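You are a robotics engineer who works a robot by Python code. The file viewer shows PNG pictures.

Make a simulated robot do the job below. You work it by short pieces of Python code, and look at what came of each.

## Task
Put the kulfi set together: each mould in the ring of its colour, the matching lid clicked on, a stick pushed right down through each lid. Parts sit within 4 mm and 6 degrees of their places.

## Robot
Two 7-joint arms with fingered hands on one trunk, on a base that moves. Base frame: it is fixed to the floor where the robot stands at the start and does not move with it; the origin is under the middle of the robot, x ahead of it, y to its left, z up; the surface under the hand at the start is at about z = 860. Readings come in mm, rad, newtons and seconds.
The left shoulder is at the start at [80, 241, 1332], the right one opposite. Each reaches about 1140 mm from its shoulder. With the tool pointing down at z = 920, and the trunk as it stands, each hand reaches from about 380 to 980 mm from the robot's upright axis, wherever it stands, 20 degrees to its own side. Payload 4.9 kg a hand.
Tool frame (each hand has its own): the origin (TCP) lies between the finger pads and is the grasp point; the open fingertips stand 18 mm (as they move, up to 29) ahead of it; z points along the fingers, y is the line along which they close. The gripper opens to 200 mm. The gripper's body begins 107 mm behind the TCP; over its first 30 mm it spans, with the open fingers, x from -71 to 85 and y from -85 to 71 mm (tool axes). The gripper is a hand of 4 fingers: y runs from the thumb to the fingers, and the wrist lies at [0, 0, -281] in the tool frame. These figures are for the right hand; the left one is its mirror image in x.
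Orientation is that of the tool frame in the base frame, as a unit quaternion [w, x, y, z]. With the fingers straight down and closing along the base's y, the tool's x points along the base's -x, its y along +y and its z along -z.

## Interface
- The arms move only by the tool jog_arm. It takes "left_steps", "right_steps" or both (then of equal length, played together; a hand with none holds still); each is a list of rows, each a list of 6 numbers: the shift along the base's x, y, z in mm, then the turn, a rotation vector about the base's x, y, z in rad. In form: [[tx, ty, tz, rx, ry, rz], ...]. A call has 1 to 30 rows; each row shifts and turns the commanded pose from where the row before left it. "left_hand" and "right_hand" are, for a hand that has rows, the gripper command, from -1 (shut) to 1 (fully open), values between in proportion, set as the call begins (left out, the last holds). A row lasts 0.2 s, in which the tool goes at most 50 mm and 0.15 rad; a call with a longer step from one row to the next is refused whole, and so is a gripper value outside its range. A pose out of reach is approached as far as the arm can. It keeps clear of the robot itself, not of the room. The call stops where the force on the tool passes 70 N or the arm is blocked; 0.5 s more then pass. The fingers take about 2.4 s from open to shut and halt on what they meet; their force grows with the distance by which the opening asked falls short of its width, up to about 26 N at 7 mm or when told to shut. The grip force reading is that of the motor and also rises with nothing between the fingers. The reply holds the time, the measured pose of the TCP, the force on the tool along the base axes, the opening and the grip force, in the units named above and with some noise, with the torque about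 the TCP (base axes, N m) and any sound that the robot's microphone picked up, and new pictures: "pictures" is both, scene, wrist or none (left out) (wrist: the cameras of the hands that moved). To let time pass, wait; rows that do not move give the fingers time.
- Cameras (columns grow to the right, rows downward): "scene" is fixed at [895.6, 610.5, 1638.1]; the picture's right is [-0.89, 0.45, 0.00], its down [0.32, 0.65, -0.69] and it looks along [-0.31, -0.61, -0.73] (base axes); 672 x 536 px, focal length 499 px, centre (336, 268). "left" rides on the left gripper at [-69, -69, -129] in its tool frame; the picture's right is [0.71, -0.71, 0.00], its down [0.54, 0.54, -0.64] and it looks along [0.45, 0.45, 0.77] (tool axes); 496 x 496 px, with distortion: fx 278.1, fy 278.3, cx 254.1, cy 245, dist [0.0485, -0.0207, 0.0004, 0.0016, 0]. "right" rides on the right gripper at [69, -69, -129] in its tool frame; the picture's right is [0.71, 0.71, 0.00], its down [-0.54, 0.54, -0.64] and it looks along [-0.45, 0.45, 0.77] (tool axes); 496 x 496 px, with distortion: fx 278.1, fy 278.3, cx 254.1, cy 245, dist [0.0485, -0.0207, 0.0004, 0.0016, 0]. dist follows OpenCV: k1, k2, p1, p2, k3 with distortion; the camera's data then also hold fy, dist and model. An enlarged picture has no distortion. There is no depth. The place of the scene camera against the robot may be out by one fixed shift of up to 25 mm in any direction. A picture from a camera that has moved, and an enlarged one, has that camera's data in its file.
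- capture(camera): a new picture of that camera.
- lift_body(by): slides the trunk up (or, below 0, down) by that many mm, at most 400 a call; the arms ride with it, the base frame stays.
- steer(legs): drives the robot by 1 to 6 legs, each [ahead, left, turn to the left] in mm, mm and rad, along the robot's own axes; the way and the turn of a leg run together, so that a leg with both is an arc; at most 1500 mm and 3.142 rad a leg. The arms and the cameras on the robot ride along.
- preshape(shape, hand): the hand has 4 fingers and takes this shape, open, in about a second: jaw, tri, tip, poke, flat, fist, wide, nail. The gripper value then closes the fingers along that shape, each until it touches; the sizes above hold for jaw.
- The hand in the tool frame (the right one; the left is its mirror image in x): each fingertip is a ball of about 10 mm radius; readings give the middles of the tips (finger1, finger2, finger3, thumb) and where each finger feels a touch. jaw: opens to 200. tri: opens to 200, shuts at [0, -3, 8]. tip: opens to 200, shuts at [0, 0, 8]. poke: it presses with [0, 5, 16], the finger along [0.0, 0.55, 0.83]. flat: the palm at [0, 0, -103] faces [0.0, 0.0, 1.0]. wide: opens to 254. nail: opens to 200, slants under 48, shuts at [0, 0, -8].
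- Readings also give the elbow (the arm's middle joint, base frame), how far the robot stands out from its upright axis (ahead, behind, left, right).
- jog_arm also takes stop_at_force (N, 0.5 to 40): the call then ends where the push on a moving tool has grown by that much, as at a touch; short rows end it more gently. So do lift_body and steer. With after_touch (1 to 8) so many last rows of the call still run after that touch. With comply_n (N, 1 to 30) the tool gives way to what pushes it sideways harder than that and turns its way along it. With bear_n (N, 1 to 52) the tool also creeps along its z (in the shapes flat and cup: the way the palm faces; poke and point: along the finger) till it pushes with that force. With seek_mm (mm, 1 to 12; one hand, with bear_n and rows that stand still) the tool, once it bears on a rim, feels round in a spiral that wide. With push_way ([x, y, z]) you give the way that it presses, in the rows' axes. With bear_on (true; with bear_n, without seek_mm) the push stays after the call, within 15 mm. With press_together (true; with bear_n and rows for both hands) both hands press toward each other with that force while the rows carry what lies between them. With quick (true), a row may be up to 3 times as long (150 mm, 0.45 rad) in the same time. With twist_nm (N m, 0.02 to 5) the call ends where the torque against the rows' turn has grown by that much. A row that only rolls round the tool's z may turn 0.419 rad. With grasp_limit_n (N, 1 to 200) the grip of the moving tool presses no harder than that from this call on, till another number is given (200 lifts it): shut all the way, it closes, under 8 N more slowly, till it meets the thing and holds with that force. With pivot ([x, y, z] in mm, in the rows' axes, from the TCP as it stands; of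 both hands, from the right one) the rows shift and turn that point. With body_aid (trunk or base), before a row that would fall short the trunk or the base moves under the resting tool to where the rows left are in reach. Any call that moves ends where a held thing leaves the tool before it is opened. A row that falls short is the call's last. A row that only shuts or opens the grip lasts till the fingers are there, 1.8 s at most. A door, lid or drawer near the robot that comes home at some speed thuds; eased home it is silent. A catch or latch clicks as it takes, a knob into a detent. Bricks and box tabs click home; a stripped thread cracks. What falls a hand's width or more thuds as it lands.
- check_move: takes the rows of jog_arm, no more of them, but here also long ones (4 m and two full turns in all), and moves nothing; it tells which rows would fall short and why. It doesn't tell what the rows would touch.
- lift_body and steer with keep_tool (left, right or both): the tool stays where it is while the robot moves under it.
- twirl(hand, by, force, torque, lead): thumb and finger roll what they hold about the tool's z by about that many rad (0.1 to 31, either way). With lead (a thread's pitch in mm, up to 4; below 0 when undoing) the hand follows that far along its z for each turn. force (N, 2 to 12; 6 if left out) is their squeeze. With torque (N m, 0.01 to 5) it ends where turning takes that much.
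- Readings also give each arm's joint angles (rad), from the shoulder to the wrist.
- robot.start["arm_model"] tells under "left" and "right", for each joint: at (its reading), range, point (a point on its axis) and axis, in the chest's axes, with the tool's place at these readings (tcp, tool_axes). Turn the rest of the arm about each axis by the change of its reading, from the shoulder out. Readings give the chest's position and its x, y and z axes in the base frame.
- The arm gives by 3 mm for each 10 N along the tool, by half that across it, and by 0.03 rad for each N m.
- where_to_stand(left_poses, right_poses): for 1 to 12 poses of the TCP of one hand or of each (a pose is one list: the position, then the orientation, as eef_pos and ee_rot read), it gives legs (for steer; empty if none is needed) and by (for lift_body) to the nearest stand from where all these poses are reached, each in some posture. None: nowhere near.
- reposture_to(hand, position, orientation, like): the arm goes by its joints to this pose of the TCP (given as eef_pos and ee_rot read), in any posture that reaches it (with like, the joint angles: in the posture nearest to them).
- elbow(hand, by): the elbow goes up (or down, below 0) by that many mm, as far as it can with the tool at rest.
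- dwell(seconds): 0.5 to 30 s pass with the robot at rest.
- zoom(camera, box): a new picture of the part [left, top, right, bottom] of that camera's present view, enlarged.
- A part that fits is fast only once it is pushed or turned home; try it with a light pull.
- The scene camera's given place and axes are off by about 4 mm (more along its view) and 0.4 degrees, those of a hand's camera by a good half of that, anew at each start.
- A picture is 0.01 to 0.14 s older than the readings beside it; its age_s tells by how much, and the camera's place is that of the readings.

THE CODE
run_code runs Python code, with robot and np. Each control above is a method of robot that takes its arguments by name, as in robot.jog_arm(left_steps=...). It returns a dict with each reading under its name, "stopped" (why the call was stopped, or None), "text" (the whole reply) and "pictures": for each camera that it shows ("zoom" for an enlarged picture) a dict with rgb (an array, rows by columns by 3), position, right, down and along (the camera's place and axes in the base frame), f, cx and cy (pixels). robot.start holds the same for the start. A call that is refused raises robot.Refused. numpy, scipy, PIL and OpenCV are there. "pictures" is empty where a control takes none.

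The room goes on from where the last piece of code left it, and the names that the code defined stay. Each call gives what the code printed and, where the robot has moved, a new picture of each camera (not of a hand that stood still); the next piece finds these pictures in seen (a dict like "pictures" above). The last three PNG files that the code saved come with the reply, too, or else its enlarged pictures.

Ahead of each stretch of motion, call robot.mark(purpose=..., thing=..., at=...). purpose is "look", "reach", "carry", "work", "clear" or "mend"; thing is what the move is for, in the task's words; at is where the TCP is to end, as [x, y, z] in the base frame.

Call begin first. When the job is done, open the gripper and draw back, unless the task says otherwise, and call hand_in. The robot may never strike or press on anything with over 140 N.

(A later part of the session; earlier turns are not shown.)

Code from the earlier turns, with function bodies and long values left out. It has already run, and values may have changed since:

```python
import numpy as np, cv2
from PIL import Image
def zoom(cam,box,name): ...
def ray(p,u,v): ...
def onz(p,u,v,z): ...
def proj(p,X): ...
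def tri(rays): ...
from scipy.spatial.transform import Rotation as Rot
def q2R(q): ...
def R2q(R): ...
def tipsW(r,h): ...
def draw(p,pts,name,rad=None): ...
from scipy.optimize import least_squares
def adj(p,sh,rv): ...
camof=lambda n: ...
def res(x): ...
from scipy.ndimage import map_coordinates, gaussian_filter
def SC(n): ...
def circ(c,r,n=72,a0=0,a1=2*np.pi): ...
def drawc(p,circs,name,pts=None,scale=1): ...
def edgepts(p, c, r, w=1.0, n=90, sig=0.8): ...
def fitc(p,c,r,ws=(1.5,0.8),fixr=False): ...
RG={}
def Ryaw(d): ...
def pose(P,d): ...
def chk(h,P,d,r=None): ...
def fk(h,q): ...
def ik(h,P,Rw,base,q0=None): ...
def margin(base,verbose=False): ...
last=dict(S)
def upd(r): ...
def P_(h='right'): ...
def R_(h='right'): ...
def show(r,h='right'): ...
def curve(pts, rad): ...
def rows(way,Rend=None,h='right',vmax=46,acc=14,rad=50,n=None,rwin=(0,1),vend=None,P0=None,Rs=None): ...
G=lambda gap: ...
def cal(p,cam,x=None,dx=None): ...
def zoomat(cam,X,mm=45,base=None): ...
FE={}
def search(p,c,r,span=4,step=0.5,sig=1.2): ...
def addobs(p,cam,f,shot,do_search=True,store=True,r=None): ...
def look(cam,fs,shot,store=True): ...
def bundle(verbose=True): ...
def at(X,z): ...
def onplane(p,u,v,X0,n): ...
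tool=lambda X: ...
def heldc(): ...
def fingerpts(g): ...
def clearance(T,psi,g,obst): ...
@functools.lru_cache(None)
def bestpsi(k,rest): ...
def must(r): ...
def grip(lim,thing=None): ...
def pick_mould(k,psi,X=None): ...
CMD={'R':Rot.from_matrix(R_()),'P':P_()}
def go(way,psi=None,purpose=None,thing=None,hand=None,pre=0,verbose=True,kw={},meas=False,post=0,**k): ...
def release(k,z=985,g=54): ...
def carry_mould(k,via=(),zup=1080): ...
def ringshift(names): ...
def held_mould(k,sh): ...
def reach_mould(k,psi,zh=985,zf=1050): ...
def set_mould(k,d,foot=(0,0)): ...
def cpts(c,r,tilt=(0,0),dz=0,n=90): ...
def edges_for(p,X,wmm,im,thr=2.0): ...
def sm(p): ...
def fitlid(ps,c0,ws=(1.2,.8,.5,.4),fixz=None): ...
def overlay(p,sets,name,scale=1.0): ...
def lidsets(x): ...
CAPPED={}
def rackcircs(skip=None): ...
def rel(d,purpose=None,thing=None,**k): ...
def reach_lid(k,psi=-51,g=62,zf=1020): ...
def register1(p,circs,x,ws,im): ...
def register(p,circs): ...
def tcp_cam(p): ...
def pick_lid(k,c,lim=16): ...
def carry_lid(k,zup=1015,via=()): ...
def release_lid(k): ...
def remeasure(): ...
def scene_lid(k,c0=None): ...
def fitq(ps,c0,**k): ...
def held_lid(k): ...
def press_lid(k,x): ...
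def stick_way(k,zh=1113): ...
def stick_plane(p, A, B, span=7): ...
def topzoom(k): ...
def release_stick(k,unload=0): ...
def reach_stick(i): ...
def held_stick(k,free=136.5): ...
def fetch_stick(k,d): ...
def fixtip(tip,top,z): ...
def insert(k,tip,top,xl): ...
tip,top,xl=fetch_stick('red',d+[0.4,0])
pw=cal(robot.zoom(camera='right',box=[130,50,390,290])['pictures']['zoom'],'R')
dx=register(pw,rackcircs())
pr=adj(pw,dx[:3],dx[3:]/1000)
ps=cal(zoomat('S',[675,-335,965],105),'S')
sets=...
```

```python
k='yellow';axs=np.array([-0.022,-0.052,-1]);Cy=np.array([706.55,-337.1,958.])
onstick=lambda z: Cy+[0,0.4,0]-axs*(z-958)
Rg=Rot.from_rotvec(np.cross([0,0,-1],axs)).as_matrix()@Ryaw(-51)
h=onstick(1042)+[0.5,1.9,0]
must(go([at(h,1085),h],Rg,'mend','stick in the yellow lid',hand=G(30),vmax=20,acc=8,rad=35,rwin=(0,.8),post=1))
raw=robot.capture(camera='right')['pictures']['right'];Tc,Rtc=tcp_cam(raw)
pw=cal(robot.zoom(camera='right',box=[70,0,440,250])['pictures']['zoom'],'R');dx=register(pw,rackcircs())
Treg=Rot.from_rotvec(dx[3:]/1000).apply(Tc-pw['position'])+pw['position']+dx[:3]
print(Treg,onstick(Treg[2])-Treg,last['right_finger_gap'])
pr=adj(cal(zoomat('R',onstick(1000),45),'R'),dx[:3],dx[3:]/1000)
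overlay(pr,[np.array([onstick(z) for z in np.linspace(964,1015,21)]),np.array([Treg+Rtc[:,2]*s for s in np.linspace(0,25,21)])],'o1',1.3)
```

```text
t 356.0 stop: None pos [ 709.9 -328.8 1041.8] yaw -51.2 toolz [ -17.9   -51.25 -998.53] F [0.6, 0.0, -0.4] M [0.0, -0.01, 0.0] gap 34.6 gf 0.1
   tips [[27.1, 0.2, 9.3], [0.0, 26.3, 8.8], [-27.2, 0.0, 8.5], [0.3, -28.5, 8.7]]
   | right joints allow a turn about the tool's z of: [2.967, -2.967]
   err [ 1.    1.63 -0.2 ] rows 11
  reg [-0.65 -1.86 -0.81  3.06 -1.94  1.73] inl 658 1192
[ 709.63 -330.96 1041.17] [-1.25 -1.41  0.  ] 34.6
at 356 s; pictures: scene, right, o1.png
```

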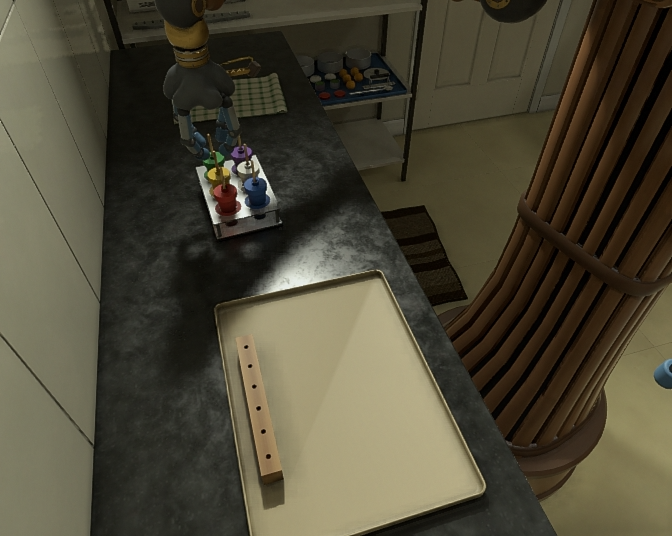

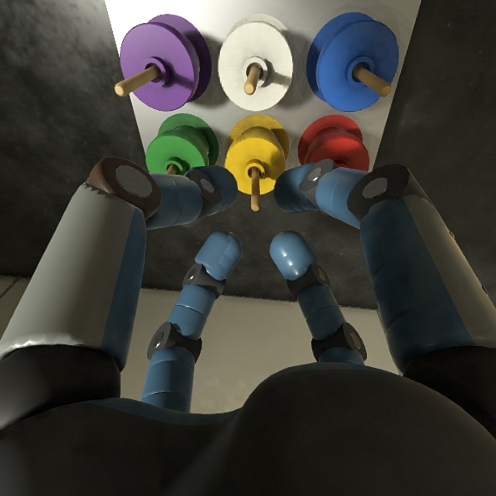

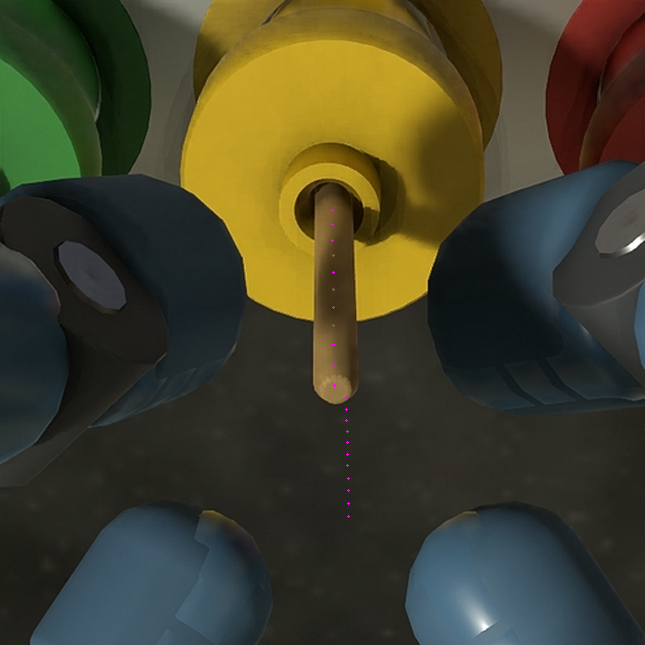

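```python
t=CMD['P']+[-0.8,-0.5,0];dz=Treg[2]-1004
must(go([t+axs*10,t+axs*dz],None,'mend','stick in the yellow lid',vmax=14,acc=7,rad=5))
r=grip(12)
assert r['right_finger_gap']<4
Rm=(Rot.from_rotvec(np.cross(axs,[0,0,-1]))*CMD['R']).as_matrix()
P0=CMD['P'].copy();lat=np.r_[(Cy-onstick(1004))[:2],0]
must(go([P0+[0,0,4],P0+lat+[0,0,6]],Rm,'mend','stick in the yellow lid',vmax=3,acc=3,rad=2,rwin=(0.5,1)))
ps=cal(zoomat('S',at(Cy,985),45),'S');overlay(ps,[np.array([at(Cy,z) for z in np.linspace(964,1021,23)])],'o1',1.3)
raw=robot.capture(camera='right')['pictures']['right']
pw=cal(robot.zoom(camera='right',box=[70,0,440,250])['pictures']['zoom'],'R');dx=register(pw,rackcircs())
pr=adj(cal(zoomat('R',at(Cy,995),45),'R'),dx[:3],dx[3:]/1000);overlay(pr,[np.array([at(Cy,z) for z in np.linspace(964,1021,23)]),cpts(at(Cy,956.3),24),cpts(at(Cy,964.3),8)],'o2',1.3)
```

```text
t 357.4 stop: None pos [ 706.5 -332.4 1004.5] yaw -51.2 toolz [ -17.9   -51.25 -998.53] F [-0.2, -0.3, -1.0] M [-0.01, -0.02, 0.02] gap 29.5 gf 0.1
   tips [[25.1, -0.3, 8.2], [0.8, 24.9, 7.5], [-25.3, 0.0, 7.8], [0.4, -24.4, 7.9]]
   | right joints allow a turn about the tool's z of: [3.142, -2.967]
   err [-1.03  0.06 -0.28] rows 5
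t 358.9 stop: None pos [ 706.5 -332.3 1004.8] yaw -51.2 toolz [ -17.9   -51.25 -998.53] F [0.5, 0.8, -0.8] M [-0.02, -0.01, -0.01] gap 0.0 gf 8.3
   tips [[10.7, -0.1, 10.4], [-0.3, 11.6, 9.2], [-11.2, 0.6, 9.0], [0.3, -9.7, 9.2]]
   | left_mean force: [0.02, -0.08, -0.2]
   | right_mean force: [-0.07, 0.08, -0.06]
   | right_touch: [[2.5, 0.8, 9.6], [0.3, 4.4, 8.4], [-2.7, 1.4, 9.2], [0.1, -1.9, 8.9]]
   | right joints allow a turn about the tool's z of: [3.142, -2.967]
t 360.2 stop: None pos [ 705.8 -335.4 1010.4] yaw -51.2 toolz [  -1.88    5.33 -999.98] F [-0.1, -0.4, -0.4] M [-0.05, 0.02, -0.01] gap 0.0 gf 8.7
   tips [[10.6, 0.6, 7.6], [-0.3, 11.6, 9.2], [-10.5, 0.2, 8.4], [0.4, -7.9, 8.7]]
   | right_touch: [[2.6, 1.7, 7.9], [0.1, 4.5, 10.1], [-1.9, 2.3, 8.5], [-0.4, -1.2, 8.5]]
   | right joints allow a turn about the tool's z of: [3.142, -2.793]
   err [-0.46 -0.17 -0.31] rows 4
  reg [-0.08 -1.04 -0.94  0.91 -1.07 -0.29] inl 629 1130
at 360 s; pictures: scene, right, o1.png, o2.png
```

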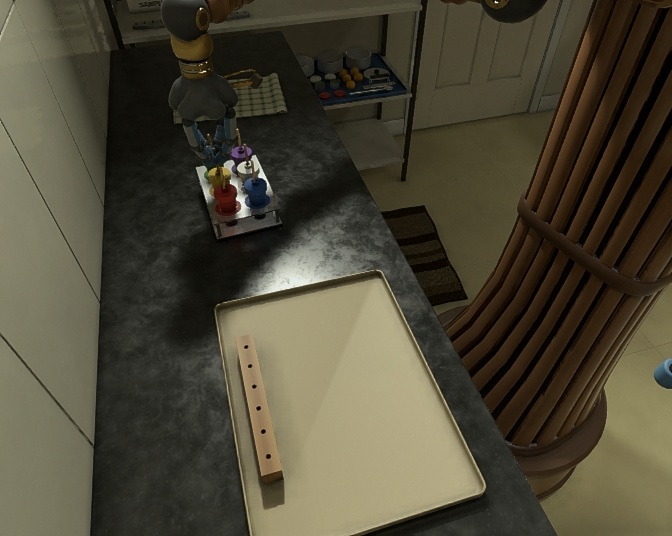

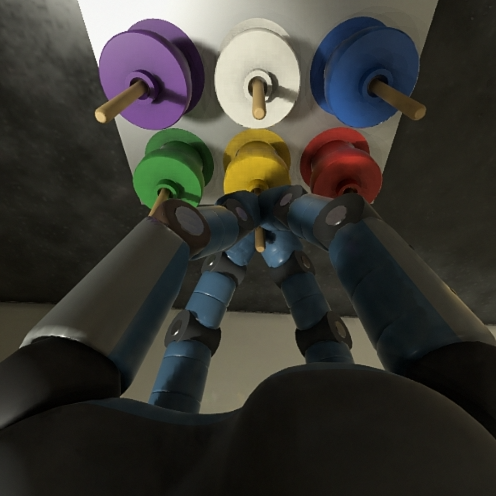

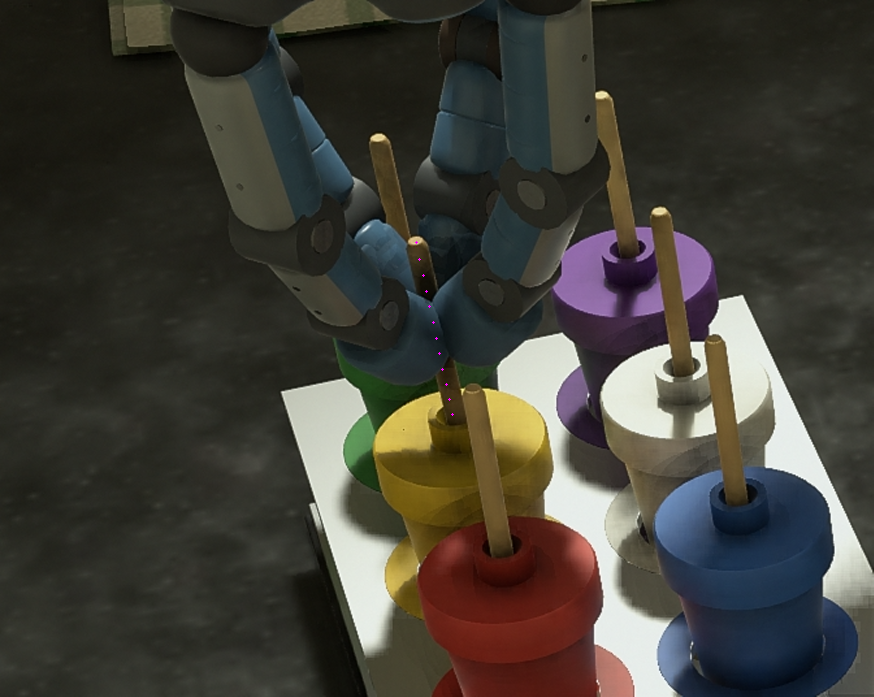

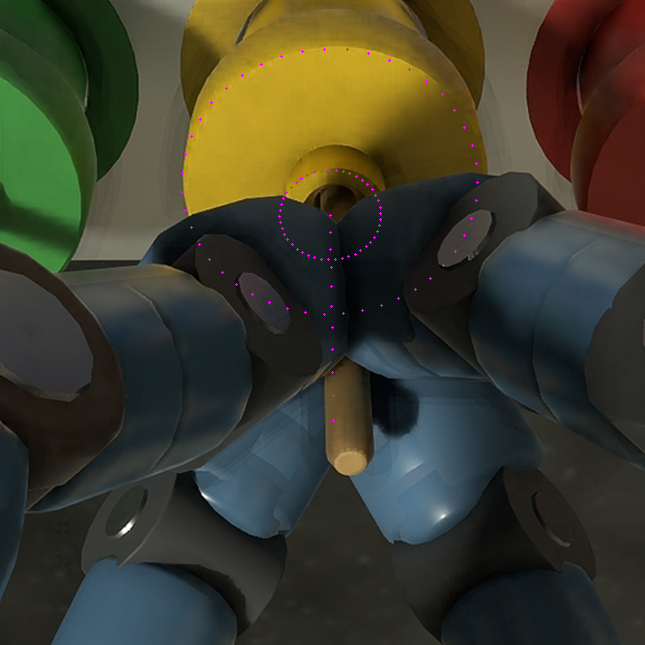

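```python
Rm=(Rot.from_rotvec([0.018,0,0])*CMD['R']).as_matrix()
P0=CMD['P'].copy()
r=go([P0+[0.2,-1.3,-1.5],P0+[0.2,-1.3,-11]],Rm,'mend','stick in the yellow lid',vmax=2,acc=2,rad=0.5,rwin=(0,0.2),kw=dict(stop_at_force=4))
assert r['stopped']
release_stick('yellow')
must(go([at(CMD['P'],1095),[625,-325,1150]],-51,'clear','kulfi set',hand=1.0,vmax=24,acc=8,rad=40,post=1))
pw=cal(robot.zoom(camera='right',box=[130,50,390,290])['pictures']['zoom'],'R');dx=register(pw,rackcircs())
for k in ('yellow','red','white','blue','green','purple'):
    pr2=adj(cal(zoomat('R',at(CAPPED[k],985),38),'R'),dx[:3],dx[3:]/1000);ps2=cal(zoomat('S',at(CAPPED[k],985),45),'S')
    n,x=max([fitq([ps2,pr2],CAPPED[k]+[a,b,0]) for a in(-.5,.5) for b in(-.5,.5)],key=lambda o:o[0]);C=x[:3]
    n1,d1,r1=stick_plane(ps2,at(C,1012),at(C,966),span=4.5);n2,d2,r2=stick_plane(pr2,at(C,1012),at(C,968),span=4.5)
    line=lambda z: np.r_[np.linalg.solve(np.array([n1[:2],n2[:2]]),[d1-n1[2]*z,d2-n2[2]*z]),z]
    axl=Rot.from_rotvec([x[3],x[4],0]).apply([0,0,1.])
    offs={z:(line(z)-(C+axl*(z-C[2])))[:2] for z in (1015,958,866)}
    print(k,n,'lid z %.1f'%C[2],'off ring',(C-FE['R'+k])[:2],'tilt',np.degrees(x[3:]),{z:np.round(v,1) for z,v in offs.items()},'lean %.1f deg'%np.degrees(np.linalg.norm(offs[1015]-offs[866])/149))
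ps=cal(zoomat('S',[675,-335,945],125),'S');overlay(ps,[np.array([at(CAPPED[k],1015.3)]*2) for k in CAPPED],'o1',1.3)
Image.fromarray(cv2.resize(pw['rgb'],None,fx=1.4,fy=1.4)).save('o2.png')
```

```text
t 362.2 stop: stopped in row 7 (right hand): the force on the tool changed by as much as was asked; the commanded pose now lies on the row's line, as far along as the tool got pos [ 705.9 -337.1 1003. ] yaw -51.1 toolz [  -3.07   21.42 -999.77] F [0.1, -0.4, 0.1] M [0.01, 0.0, -0.03] gap 0.0 gf 11.5
   tips [[11.0, 1.2, 7.7], [-0.3, 11.6, 9.2], [-9.6, -0.2, 9.3], [0.4, -7.9, 8.7]]
   | right_touch: [[2.8, 2.2, 7.5], [-0.4, 4.8, 8.9], [-3.1, 2.6, 9.3], [0.2, -1.2, 8.2]]
   | right joints allow a turn about the tool's z of: [3.142, -2.793]
   | stopped in row 7 (right hand): the force on the tool changed by as much as was asked; the commanded pose now lies on the row's line, as far along as the tool got
   err [-0.45 -0.52  3.37] rows 7
t 366.7 stop: None pos [ 626.1 -323.7 1150. ] yaw -51.1 toolz [   5.42   -2.59 -999.98] F [0.0, 0.0, -0.3] M [0.03, -0.04, 0.0] gap 198.5 gf 0.1
   tips [[109.9, 0.7, 8.6], [-0.5, 110.3, 8.2], [-110.0, -0.1, 7.8], [-0.6, -109.6, 8.0]]
   | right joints allow a turn about the tool's z of: [3.142, -2.967]
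   err [1.1 1.3 0. ] rows 10
  reg [-0.4  -3.27  0.59  4.44 -2.17  1.08] inl 667 1326
yellow 279 lid z 964.3 off ring [-0.24 -0.19] tilt [-0.24 -0.2 ] {1015: array([ 2.5, -1.7]), 958: array([ 0.3, -0.2]), 866: array([-3.3,  2.2])} lean 2.7 deg
red 284 lid z 964.4 off ring [-0.42 -0.64] tilt [-0.23 -0.29] {1015: array([-0.6, -0.6]), 958: array([0.3, 0.2]), 866: array([1.8, 1.5])} lean 1.2 deg
white 282 lid z 964.4 off ring [-0.79  0.22] tilt [-0.25 -0.36] {1015: array([-0.2,  0. ]), 958: array([-0.6,  0.4]), 866: array([-1.2,  1. ])} lean 0.6 deg
blue 282 lid z 964.4 off ring [-0.8  -0.23] tilt [-0.2  -0.16] {1015: array([ 0.4, -0.3]), 958: array([0.4, 0.1]), 866: array([0.6, 0.7])} lean 0.4 deg
green 270 lid z 964.4 off ring [-0.7   0.95] tilt [-0.29  0.02] {1015: array([-0.5, -0.5]), 958: array([-0.6, -0.2]), 866: array([-0.7,  0.4])} lean 0.4 deg
purple 284 lid z 964.4 off ring [-0.17  1.08] tilt [-0.33 -0.02] {1015: array([ 0.4, -0.6]), 958: array([-0.5,  0.4]), 866: array([-1.9,  1.9])} lean 1.3 deg
at 367 s; pictures: scene, right, o1.png, o2.png
```

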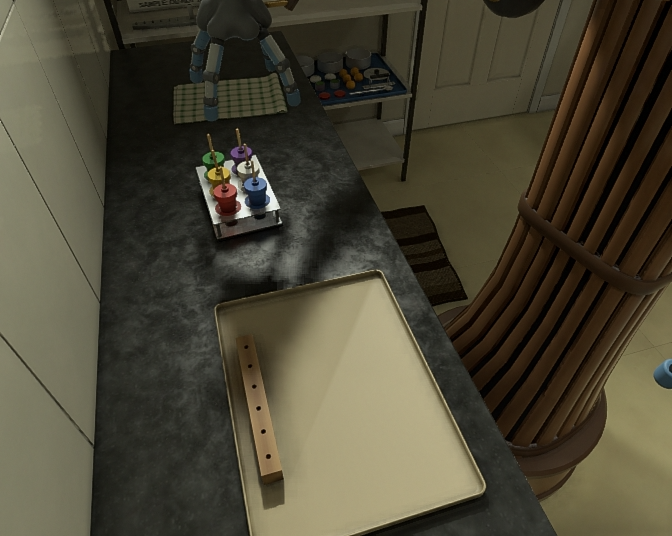

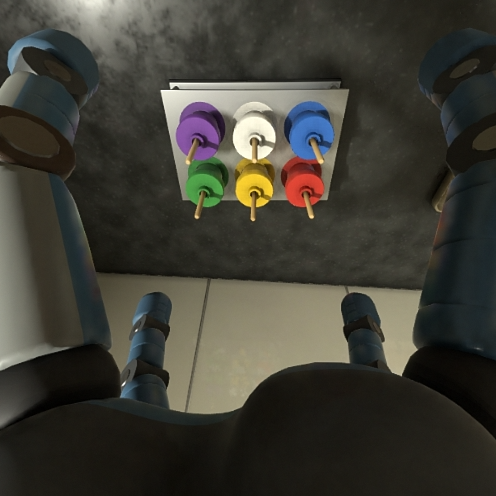

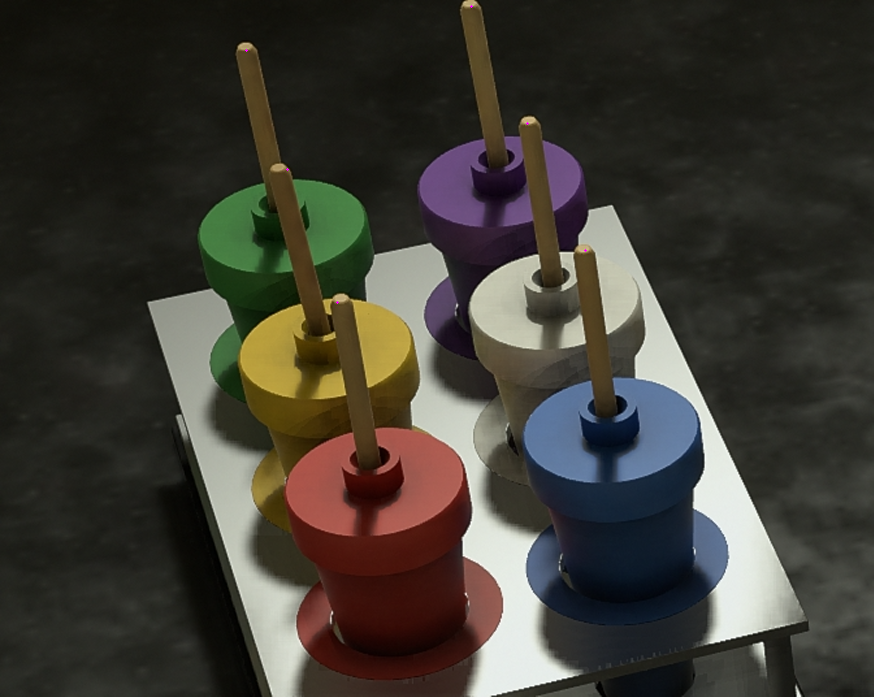

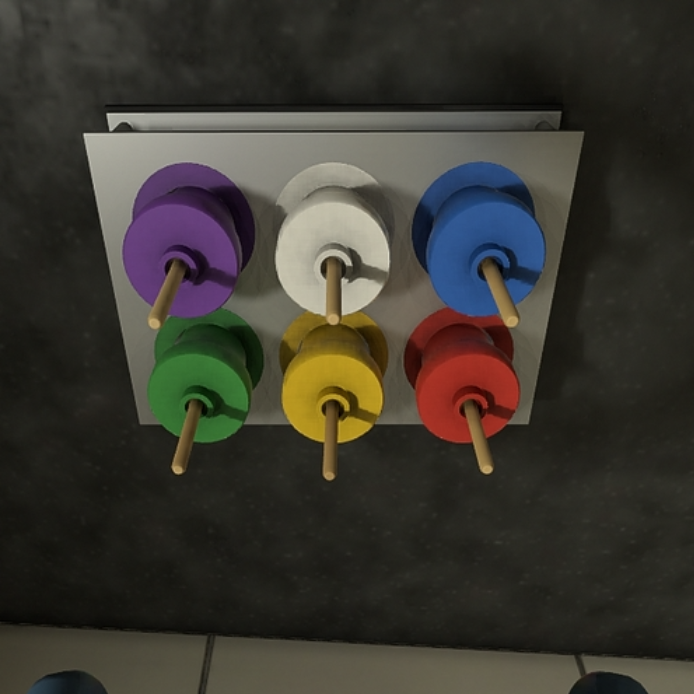

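```python
def fine(k,mm):
    pr2=adj(cal(zoomat('R',at(CAPPED[k],985),mm),'R'),dx[:3],dx[3:]/1000);ps2=cal(zoomat('S',at(CAPPED[k],985),mm),'S')
    n,x=max([fitq([ps2,pr2],CAPPED[k]+[a,b,0]) for a in(-.5,.5) for b in(-.5,.5)],key=lambda o:o[0]);C=x[:3]
    pl=[]
    for p in (ps2,pr2):
        N,dd,_=stick_plane(p,at(C,1012),at(C,966),span=4.5);pl.append((N,dd))
    line=lambda z: np.r_[np.linalg.solve(np.array([pl[0][0][:2],pl[1][0][:2]]),[pl[0][1]-pl[0][0][2]*z,pl[1][1]-pl[1][0][2]*z]),z]
    zs=np.linspace(963,1011,80);X=np.array([line(z) for z in zs]);new=[]
    for p in (ps2,pr2):
        im=gaussian_filter(p['rgb'].astype(float),(.7,.7,0));uv=proj(p,X);d=uv[-1]-uv[0];d/=np.linalg.norm(d);nn=np.array([d[1],-d[0]])
        sc=p['f']/((X-p['position'])@p['along']);ss=np.linspace(-.8,.8,65);mid=[]
        e=[]
        for sgn in(-1,1):
            g=uv[:,None,:]+((sgn*3+ss)[None,:]*sc[:,None])[...,None]*nn
            v=np.stack([map_coordinates(im[:,:,c],[g[...,1],g[...,0]],order=3) for c in range(3)],-1)
            gr=np.linalg.norm(np.gradient(v,axis=1),axis=2);e.append(ss[gr.argmax(1)])
        t=np.linspace(0,1,80)
        s=least_squares(lambda a:np.r_[e[0]-(a[0]+a[1]*t-a[2]),e[1]-(a[0]+a[1]*t+a[2])],[0,0,0],loss='cauchy',f_scale=.08).x
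        u0,u1=uv[0]+s[0]*sc[0]*nn,uv[-1]+(s[0]+s[1])*sc[-1]*nn
        N=np.cross(ray(p,*u0)[1],ray(p,*u1)[1]);N/=np.linalg.norm(N);new.append((N,N@p['position']))
    pl[:]=new
    o={z:(line(z)-C)[:2] for z in (1015,958,940,865.5)}
    print(k,mm,{z:np.round(v,2) for z,v in o.items()},'foot %.2f'%np.linalg.norm(o[865.5]),'lean %.2f'%np.degrees(np.linalg.norm(o[1015]-o[865.5])/149.5))
for mm in (34,42,50): fine('yellow',mm)
for k in ('red','purple','white','blue','green'): fine(k,40)
```

```text
yellow 34 {1015: array([ 2.44, -1.49]), 958: array([ 0.28, -0.22]), 940: array([-0.4 ,  0.18]), 865.5: array([-3.22,  1.84])} foot 3.70 lean 2.52
yellow 42 {1015: array([ 2.44, -1.48]), 958: array([ 0.29, -0.22]), 940: array([-0.38,  0.18]), 865.5: array([-3.18,  1.84])} foot 3.67 lean 2.50
yellow 50 {1015: array([ 2.46, -1.5 ]), 958: array([ 0.27, -0.22]), 940: array([-0.42,  0.18]), 865.5: array([-3.27,  1.84])} foot 3.75 lean 2.54
red 40 {1015: array([-0.8, -0.2]), 958: array([0.27, 0.04]), 940: array([0.6 , 0.11]), 865.5: array([1.99, 0.42])} foot 2.03 lean 1.09
purple 40 {1015: array([ 0.33, -0.23]), 958: array([-0.5 ,  0.34]), 940: array([-0.76,  0.52]), 865.5: array([-1.83,  1.28])} foot 2.23 lean 1.01
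white 40 {1015: array([-0.51,  0.22]), 958: array([-0.53,  0.4 ]), 940: array([-0.53,  0.46]), 865.5: array([-0.55,  0.7 ])} foot 0.89 lean 0.19
blue 40 {1015: array([ 0.2 , -0.16]), 958: array([0.5 , 0.09]), 940: array([0.59, 0.17]), 865.5: array([0.98, 0.5 ])} foot 1.10 lean 0.39
green 40 {1015: array([-0.35, -0.3 ]), 958: array([-0.66, -0.21]), 940: array([-0.76, -0.17]), 865.5: array([-1.17, -0.05])} foot 1.17 lean 0.33
at 367 s; pictures: 655_zoom.png, 657_zoom.png, 659_zoom.png
```

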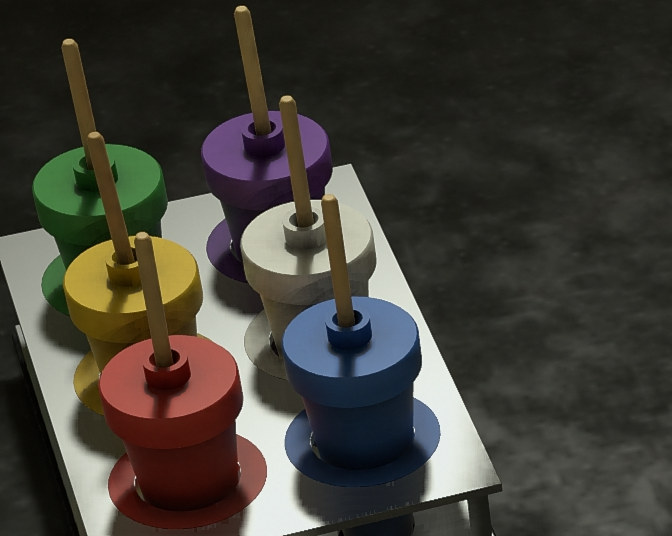

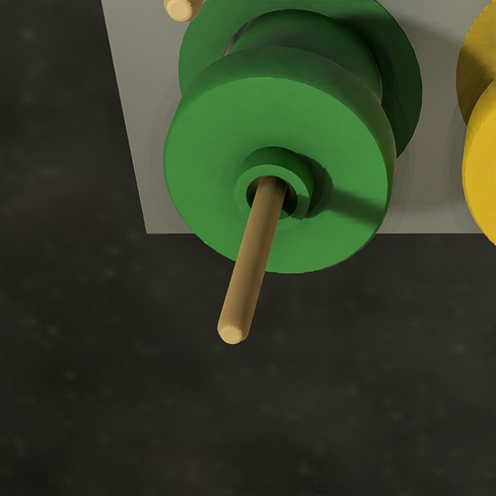

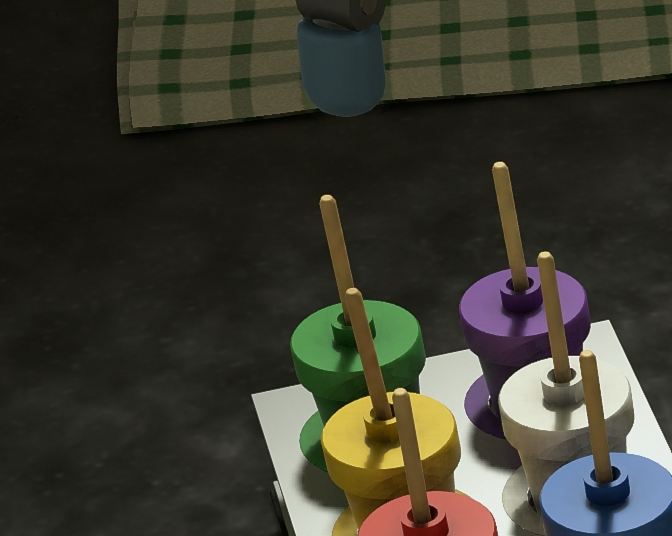

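```python
Cy=at(FE['Ryellow'],0)+[-0.24,-0.19,0]
u=np.array([0.853,-0.521,0]);f3=Ryaw(-51)@np.array([-25.,0,0])
Tend=Cy-1.25*u+13*u-f3;Tstart=Tend+6.7*u
print(Tend,Tstart)
h=at(Tstart,1042)+[0.3,1.6,0]
must(go([at(h,1085),h],-51,'mend','stick in the yellow lid',hand=G(30),vmax=18,acc=8,rad=35,post=2))
def tcp_true():
    raw=robot.capture(camera='right')['pictures']['right'];Tc,Rtc=tcp_cam(raw)
    pw=cal(robot.zoom(camera='right',box=[70,0,440,250])['pictures']['zoom'],'R');dx=register(pw,rackcircs())
    return Rot.from_rotvec(dx[3:]/1000).apply(Tc-pw['position'])+pw['position']+dx[:3]+Rtc@[-.7,-.7,0],dx
CAPPED['yellow']=at(Cy,964.3)
Tt,dx=tcp_true();print(Tt,Tstart-Tt)
```

```text
[ 700.76 -323.36    0.  ] [ 706.48 -326.85    0.  ]
t 369.6 stop: None pos [ 706.2 -323.7 1042.5] yaw -51.1 toolz [   -1.81     0.86 -1000.  ] F [1.0, -0.1, 0.2] M [-0.01, 0.0, 0.03] gap 35.3 gf 3.2
   tips [[23.0, 0.0, 7.4], [0.5, 22.8, 7.2], [-22.9, 0.3, 7.6], [-0.1, -29.3, 7.5]]
   | left_mean force: [-0.37, -0.05, -0.06]
   | right_mean force: [0.03, 0.12, -0.17]
   | right joints allow a turn about the tool's z of: [3.142, -2.793]
   err [-0.58  1.55  0.5 ] rows 12
  reg [-0.86 -2.89  0.55  1.12 -1.68  1.51] inl 644 1243
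[ 706.17 -326.86 1042.51] [    0.31     0.   -1042.51]
at 370 s; pictures: scene, right, 662_zoom.png
```

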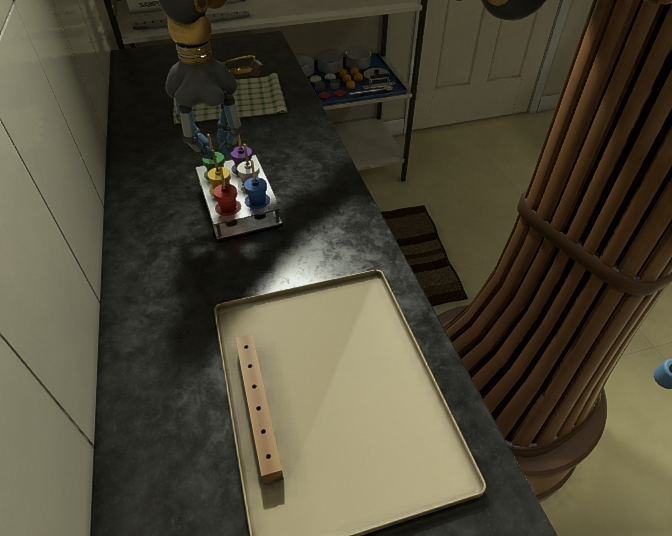

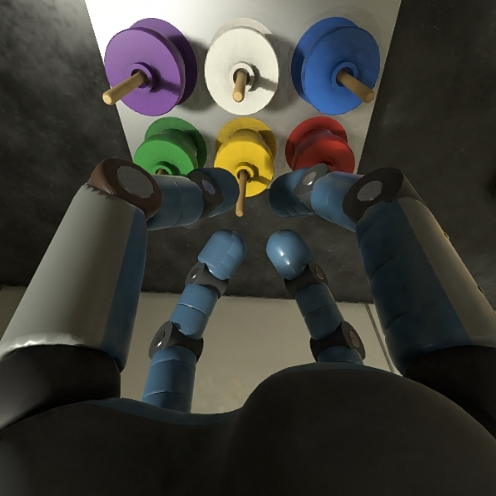

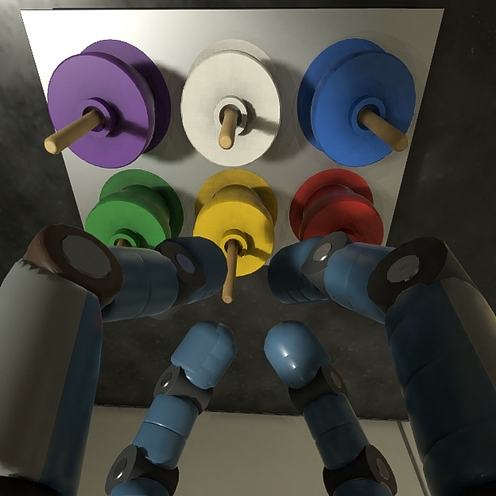

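```python
P0=CMD['P']+[0.3,0,0];dz=Tt[2]-1014
must(go([P0-[0,0,dz],P0-[0,0,dz]-6.5*u],None,'mend','stick in the yellow lid',vmax=8,acc=5,vend=1.5,rad=2))
Tt,dx=tcp_true();print(Tt,Tend-Tt)
pr2=adj(cal(zoomat('R',at(Cy,995),40),'R'),dx[:3],dx[3:]/1000);ps2=cal(zoomat('S',at(Cy,990),40),'S')
sets=[np.array([at(Cy,z) for z in np.linspace(964.3,1015.3,21)]),cpts(at(Cy,956.3),24),cpts(at(Cy,964.3),8)]
overlay(ps2,sets,'o1',1.3);overlay(pr2,sets,'o2',1.3)
```

```text
t 371.5 stop: None pos [ 701.  -322.  1013.2] yaw -51.1 toolz [   -1.81     0.86 -1000.  ] F [-0.7, 0.0, 0.0] M [0.01, 0.03, -0.02] gap 29.5 gf 0.1
   tips [[23.8, -0.4, 7.7], [0.0, 24.2, 8.1], [-25.0, -0.7, 7.9], [-0.2, -24.4, 7.9]]
   | right joints allow a turn about the tool's z of: [3.142, -2.967]
   err [-0.39 -0.52 -0.41] rows 8
  reg [ 0.18 -2.39 -0.48  1.91 -1.9   1.18] inl 587 1049
[ 702.03 -323.57 1012.83] [   -1.27     0.21 -1012.83]
at 372 s; pictures: scene, right, o1.png, o2.png
```

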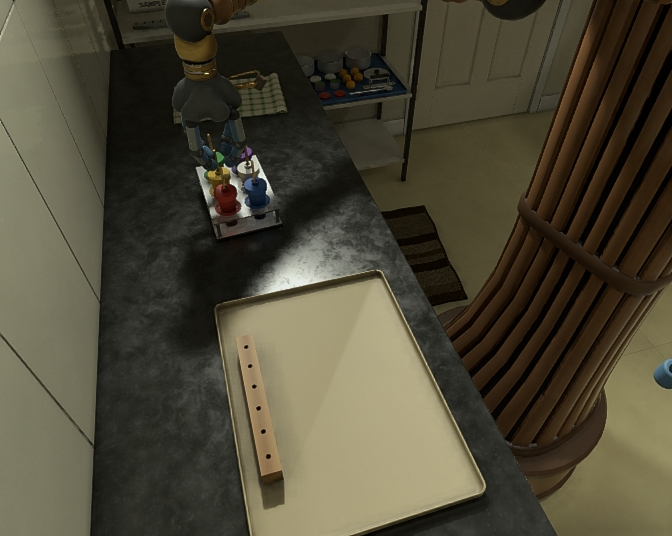

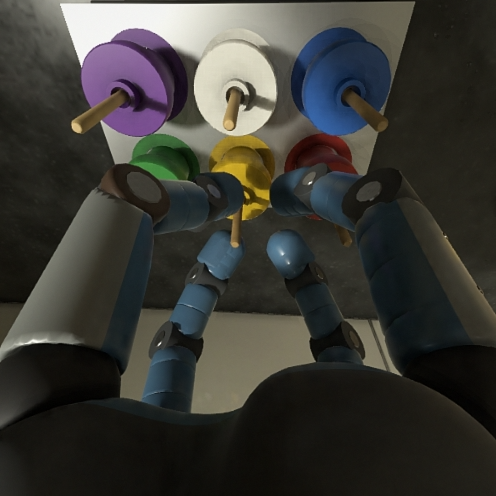

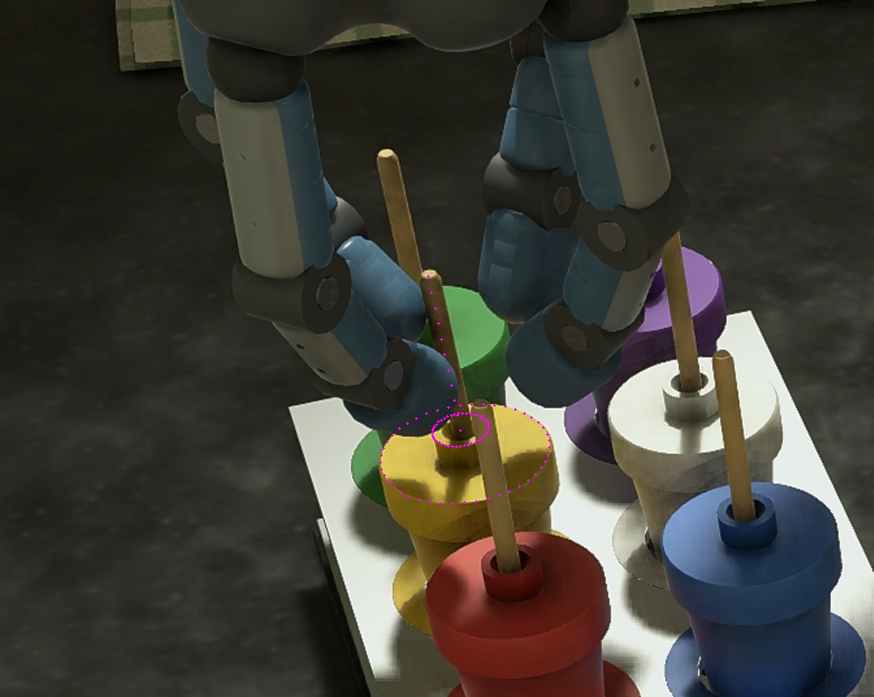

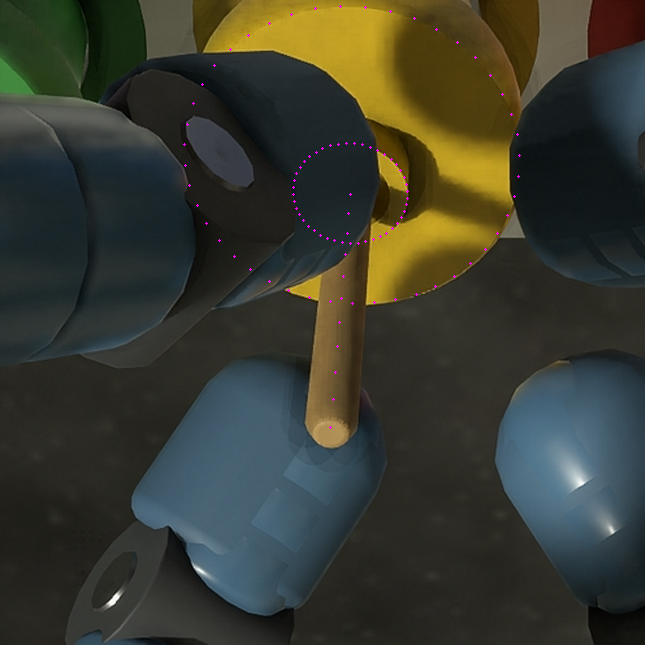

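```python
P0=CMD['P'].copy()
must(go([P0+4*u+[0,0,1],at(P0+4*u,1045)],None,'clear','stick in the yellow lid',vmax=14,acc=4,vend=10,rad=2))
must(go([at(CMD['P'],1095),[625,-325,1150]],-51,'clear','kulfi set',hand=1.0,vmax=24,acc=8,rad=40,post=1))
pw=cal(robot.zoom(camera='right',box=[130,50,390,290])['pictures']['zoom'],'R');dx=register(pw,rackcircs())
for k in ('yellow','red','purple','white','blue','green'): fine(k,40)
ps=cal(zoomat('S',[675,-335,945],135),'S');pr=adj(pw,dx[:3],dx[3:]/1000)
for k in RG:
    n,x=max([fitq([ps,pr],CAPPED[k]+[a,b,0]) for a in(-.5,.5) for b in(-.5,.5)],key=lambda o:o[0])
    print(k,'lid z %.1f'%x[2],'off ring',(x[:3]-FE['R'+k])[:2],'tilt',np.degrees(x[3:]))
overlay(ps,[np.array([at(CAPPED[k],1015.3)]*2) for k in CAPPED],'o1',1.3)
Image.fromarray(cv2.resize(pw['rgb'],None,fx=1.4,fy=1.4)).save('o2.png')
```

```text
t 372.8 stop: None pos [ 707.1 -322.8 1045.5] yaw -51.1 toolz [   -1.81     0.86 -1000.  ] F [0.2, 0.0, -0.6] M [0.03, 0.01, -0.02] gap 29.5 gf 0.1
   tips [[23.8, -0.4, 7.7], [0.0, 24.2, 8.1], [-25.0, -0.7, 7.9], [-0.2, -24.4, 7.9]]
   | right joints allow a turn about the tool's z of: [3.142, -2.793]
   err [2.4  0.89 0.5 ] rows 5
t 375.1 stop: None pos [ 625.5 -326.2 1149.6] yaw -51.1 toolz [   -1.81     0.86 -1000.  ] F [-0.3, 0.5, -0.2] M [0.0, 0.01, -0.02] gap 200.0 gf 0.0
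   tips [[110.0, 0.3, 9.0], [0.1, 110.9, 8.5], [-110.2, -0.1, 9.1], [-0.5, -109.5, 7.4]]
   | right joints allow a turn about the tool's z of: [3.142, -2.967]
   err [ 0.5 -1.2 -0.4] rows 10
  reg [ 0.04 -0.76 -0.61  2.6   0.24  1.8 ] inl 713 1341
yellow 40 {1015: array([-0.16,  0.03]), 958: array([-0.61,  0.26]), 940: array([-0.75,  0.33]), 865.5: array([-1.34,  0.62])} foot 1.48 lean 0.51
red 40 {1015: array([-0.71, -0.17]), 958: array([0.28, 0.01]), 940: array([0.59, 0.06]), 865.5: array([1.88, 0.29])} foot 1.90 lean 1.01
purple 40 {1015: array([ 0.31, -0.22]), 958: array([-0.51,  0.34]), 940: array([-0.77,  0.52]), 865.5: array([-1.85,  1.26])} foot 2.23 lean 1.00
white 40 {1015: array([-0.51,  0.23]), 958: array([-0.53,  0.38]), 940: array([-0.53,  0.43]), 865.5: array([-0.56,  0.62])} foot 0.84 lean 0.15
blue 40 {1015: array([ 0.23, -0.14]), 958: array([0.51, 0.05]), 940: array([0.6 , 0.11]), 865.5: array([0.96, 0.35])} foot 1.02 lean 0.34
green 40 {1015: array([-0.38, -0.29]), 958: array([-0.65, -0.26]), 940: array([-0.74, -0.25]), 865.5: array([-1.1, -0.2])} foot 1.12 lean 0.28
purple lid z 964.4 off ring [-0.25  0.95] tilt [-0.54  0.03]
white lid z 964.3 off ring [-0.95  0.14] tilt [-0.42 -0.29]
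blue lid z 964.3 off ring [-0.95 -0.44] tilt [-0.28 -0.2 ]
red lid z 964.2 off ring [-0.53 -0.78] tilt [-0.22 -0.25]
yellow lid z 964.3 off ring [-0.35 -0.27] tilt [-0.29 -0.23]
green lid z 964.3 off ring [-0.78  0.9 ] tilt [-0.37 -0.14]
at 375 s; pictures: scene, right, o1.png, o2.png
```

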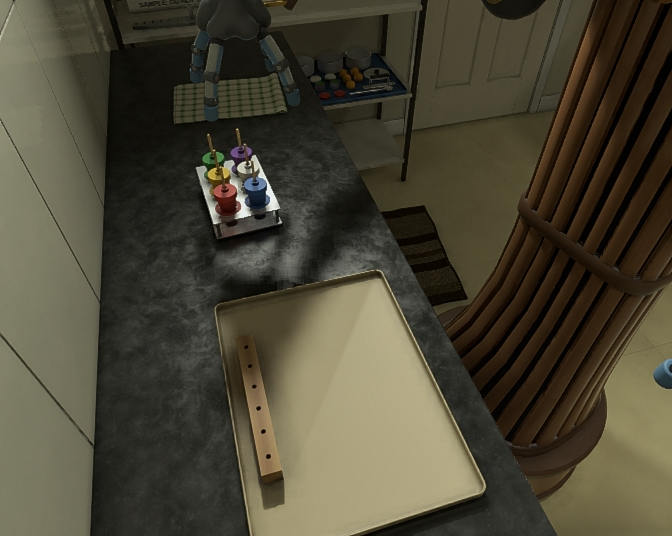

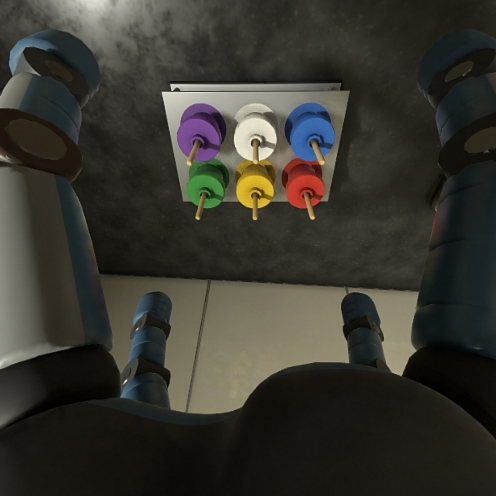

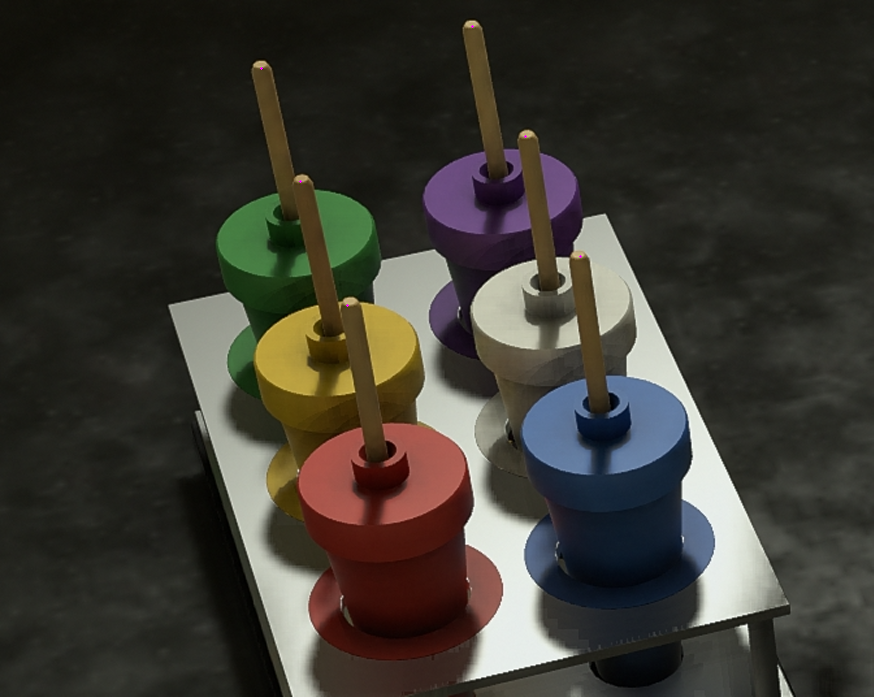

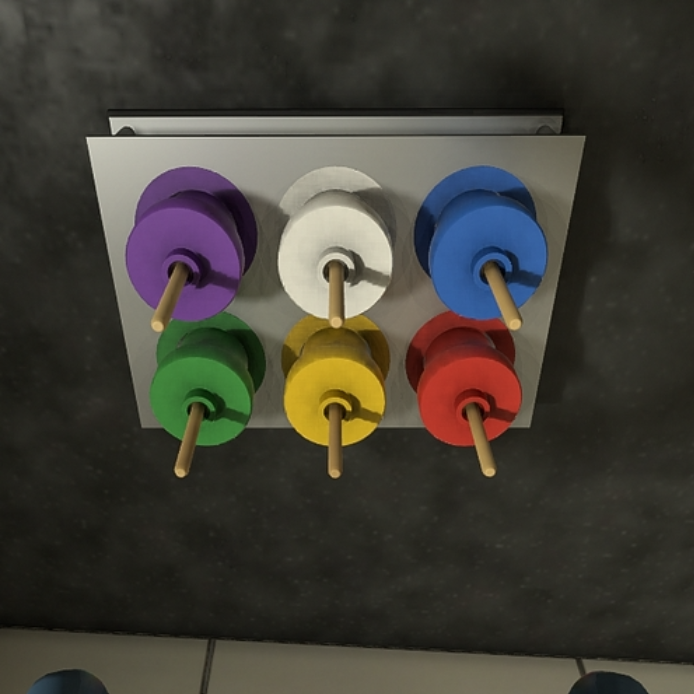

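Request:
hand_in()

```text
Handed in.
```

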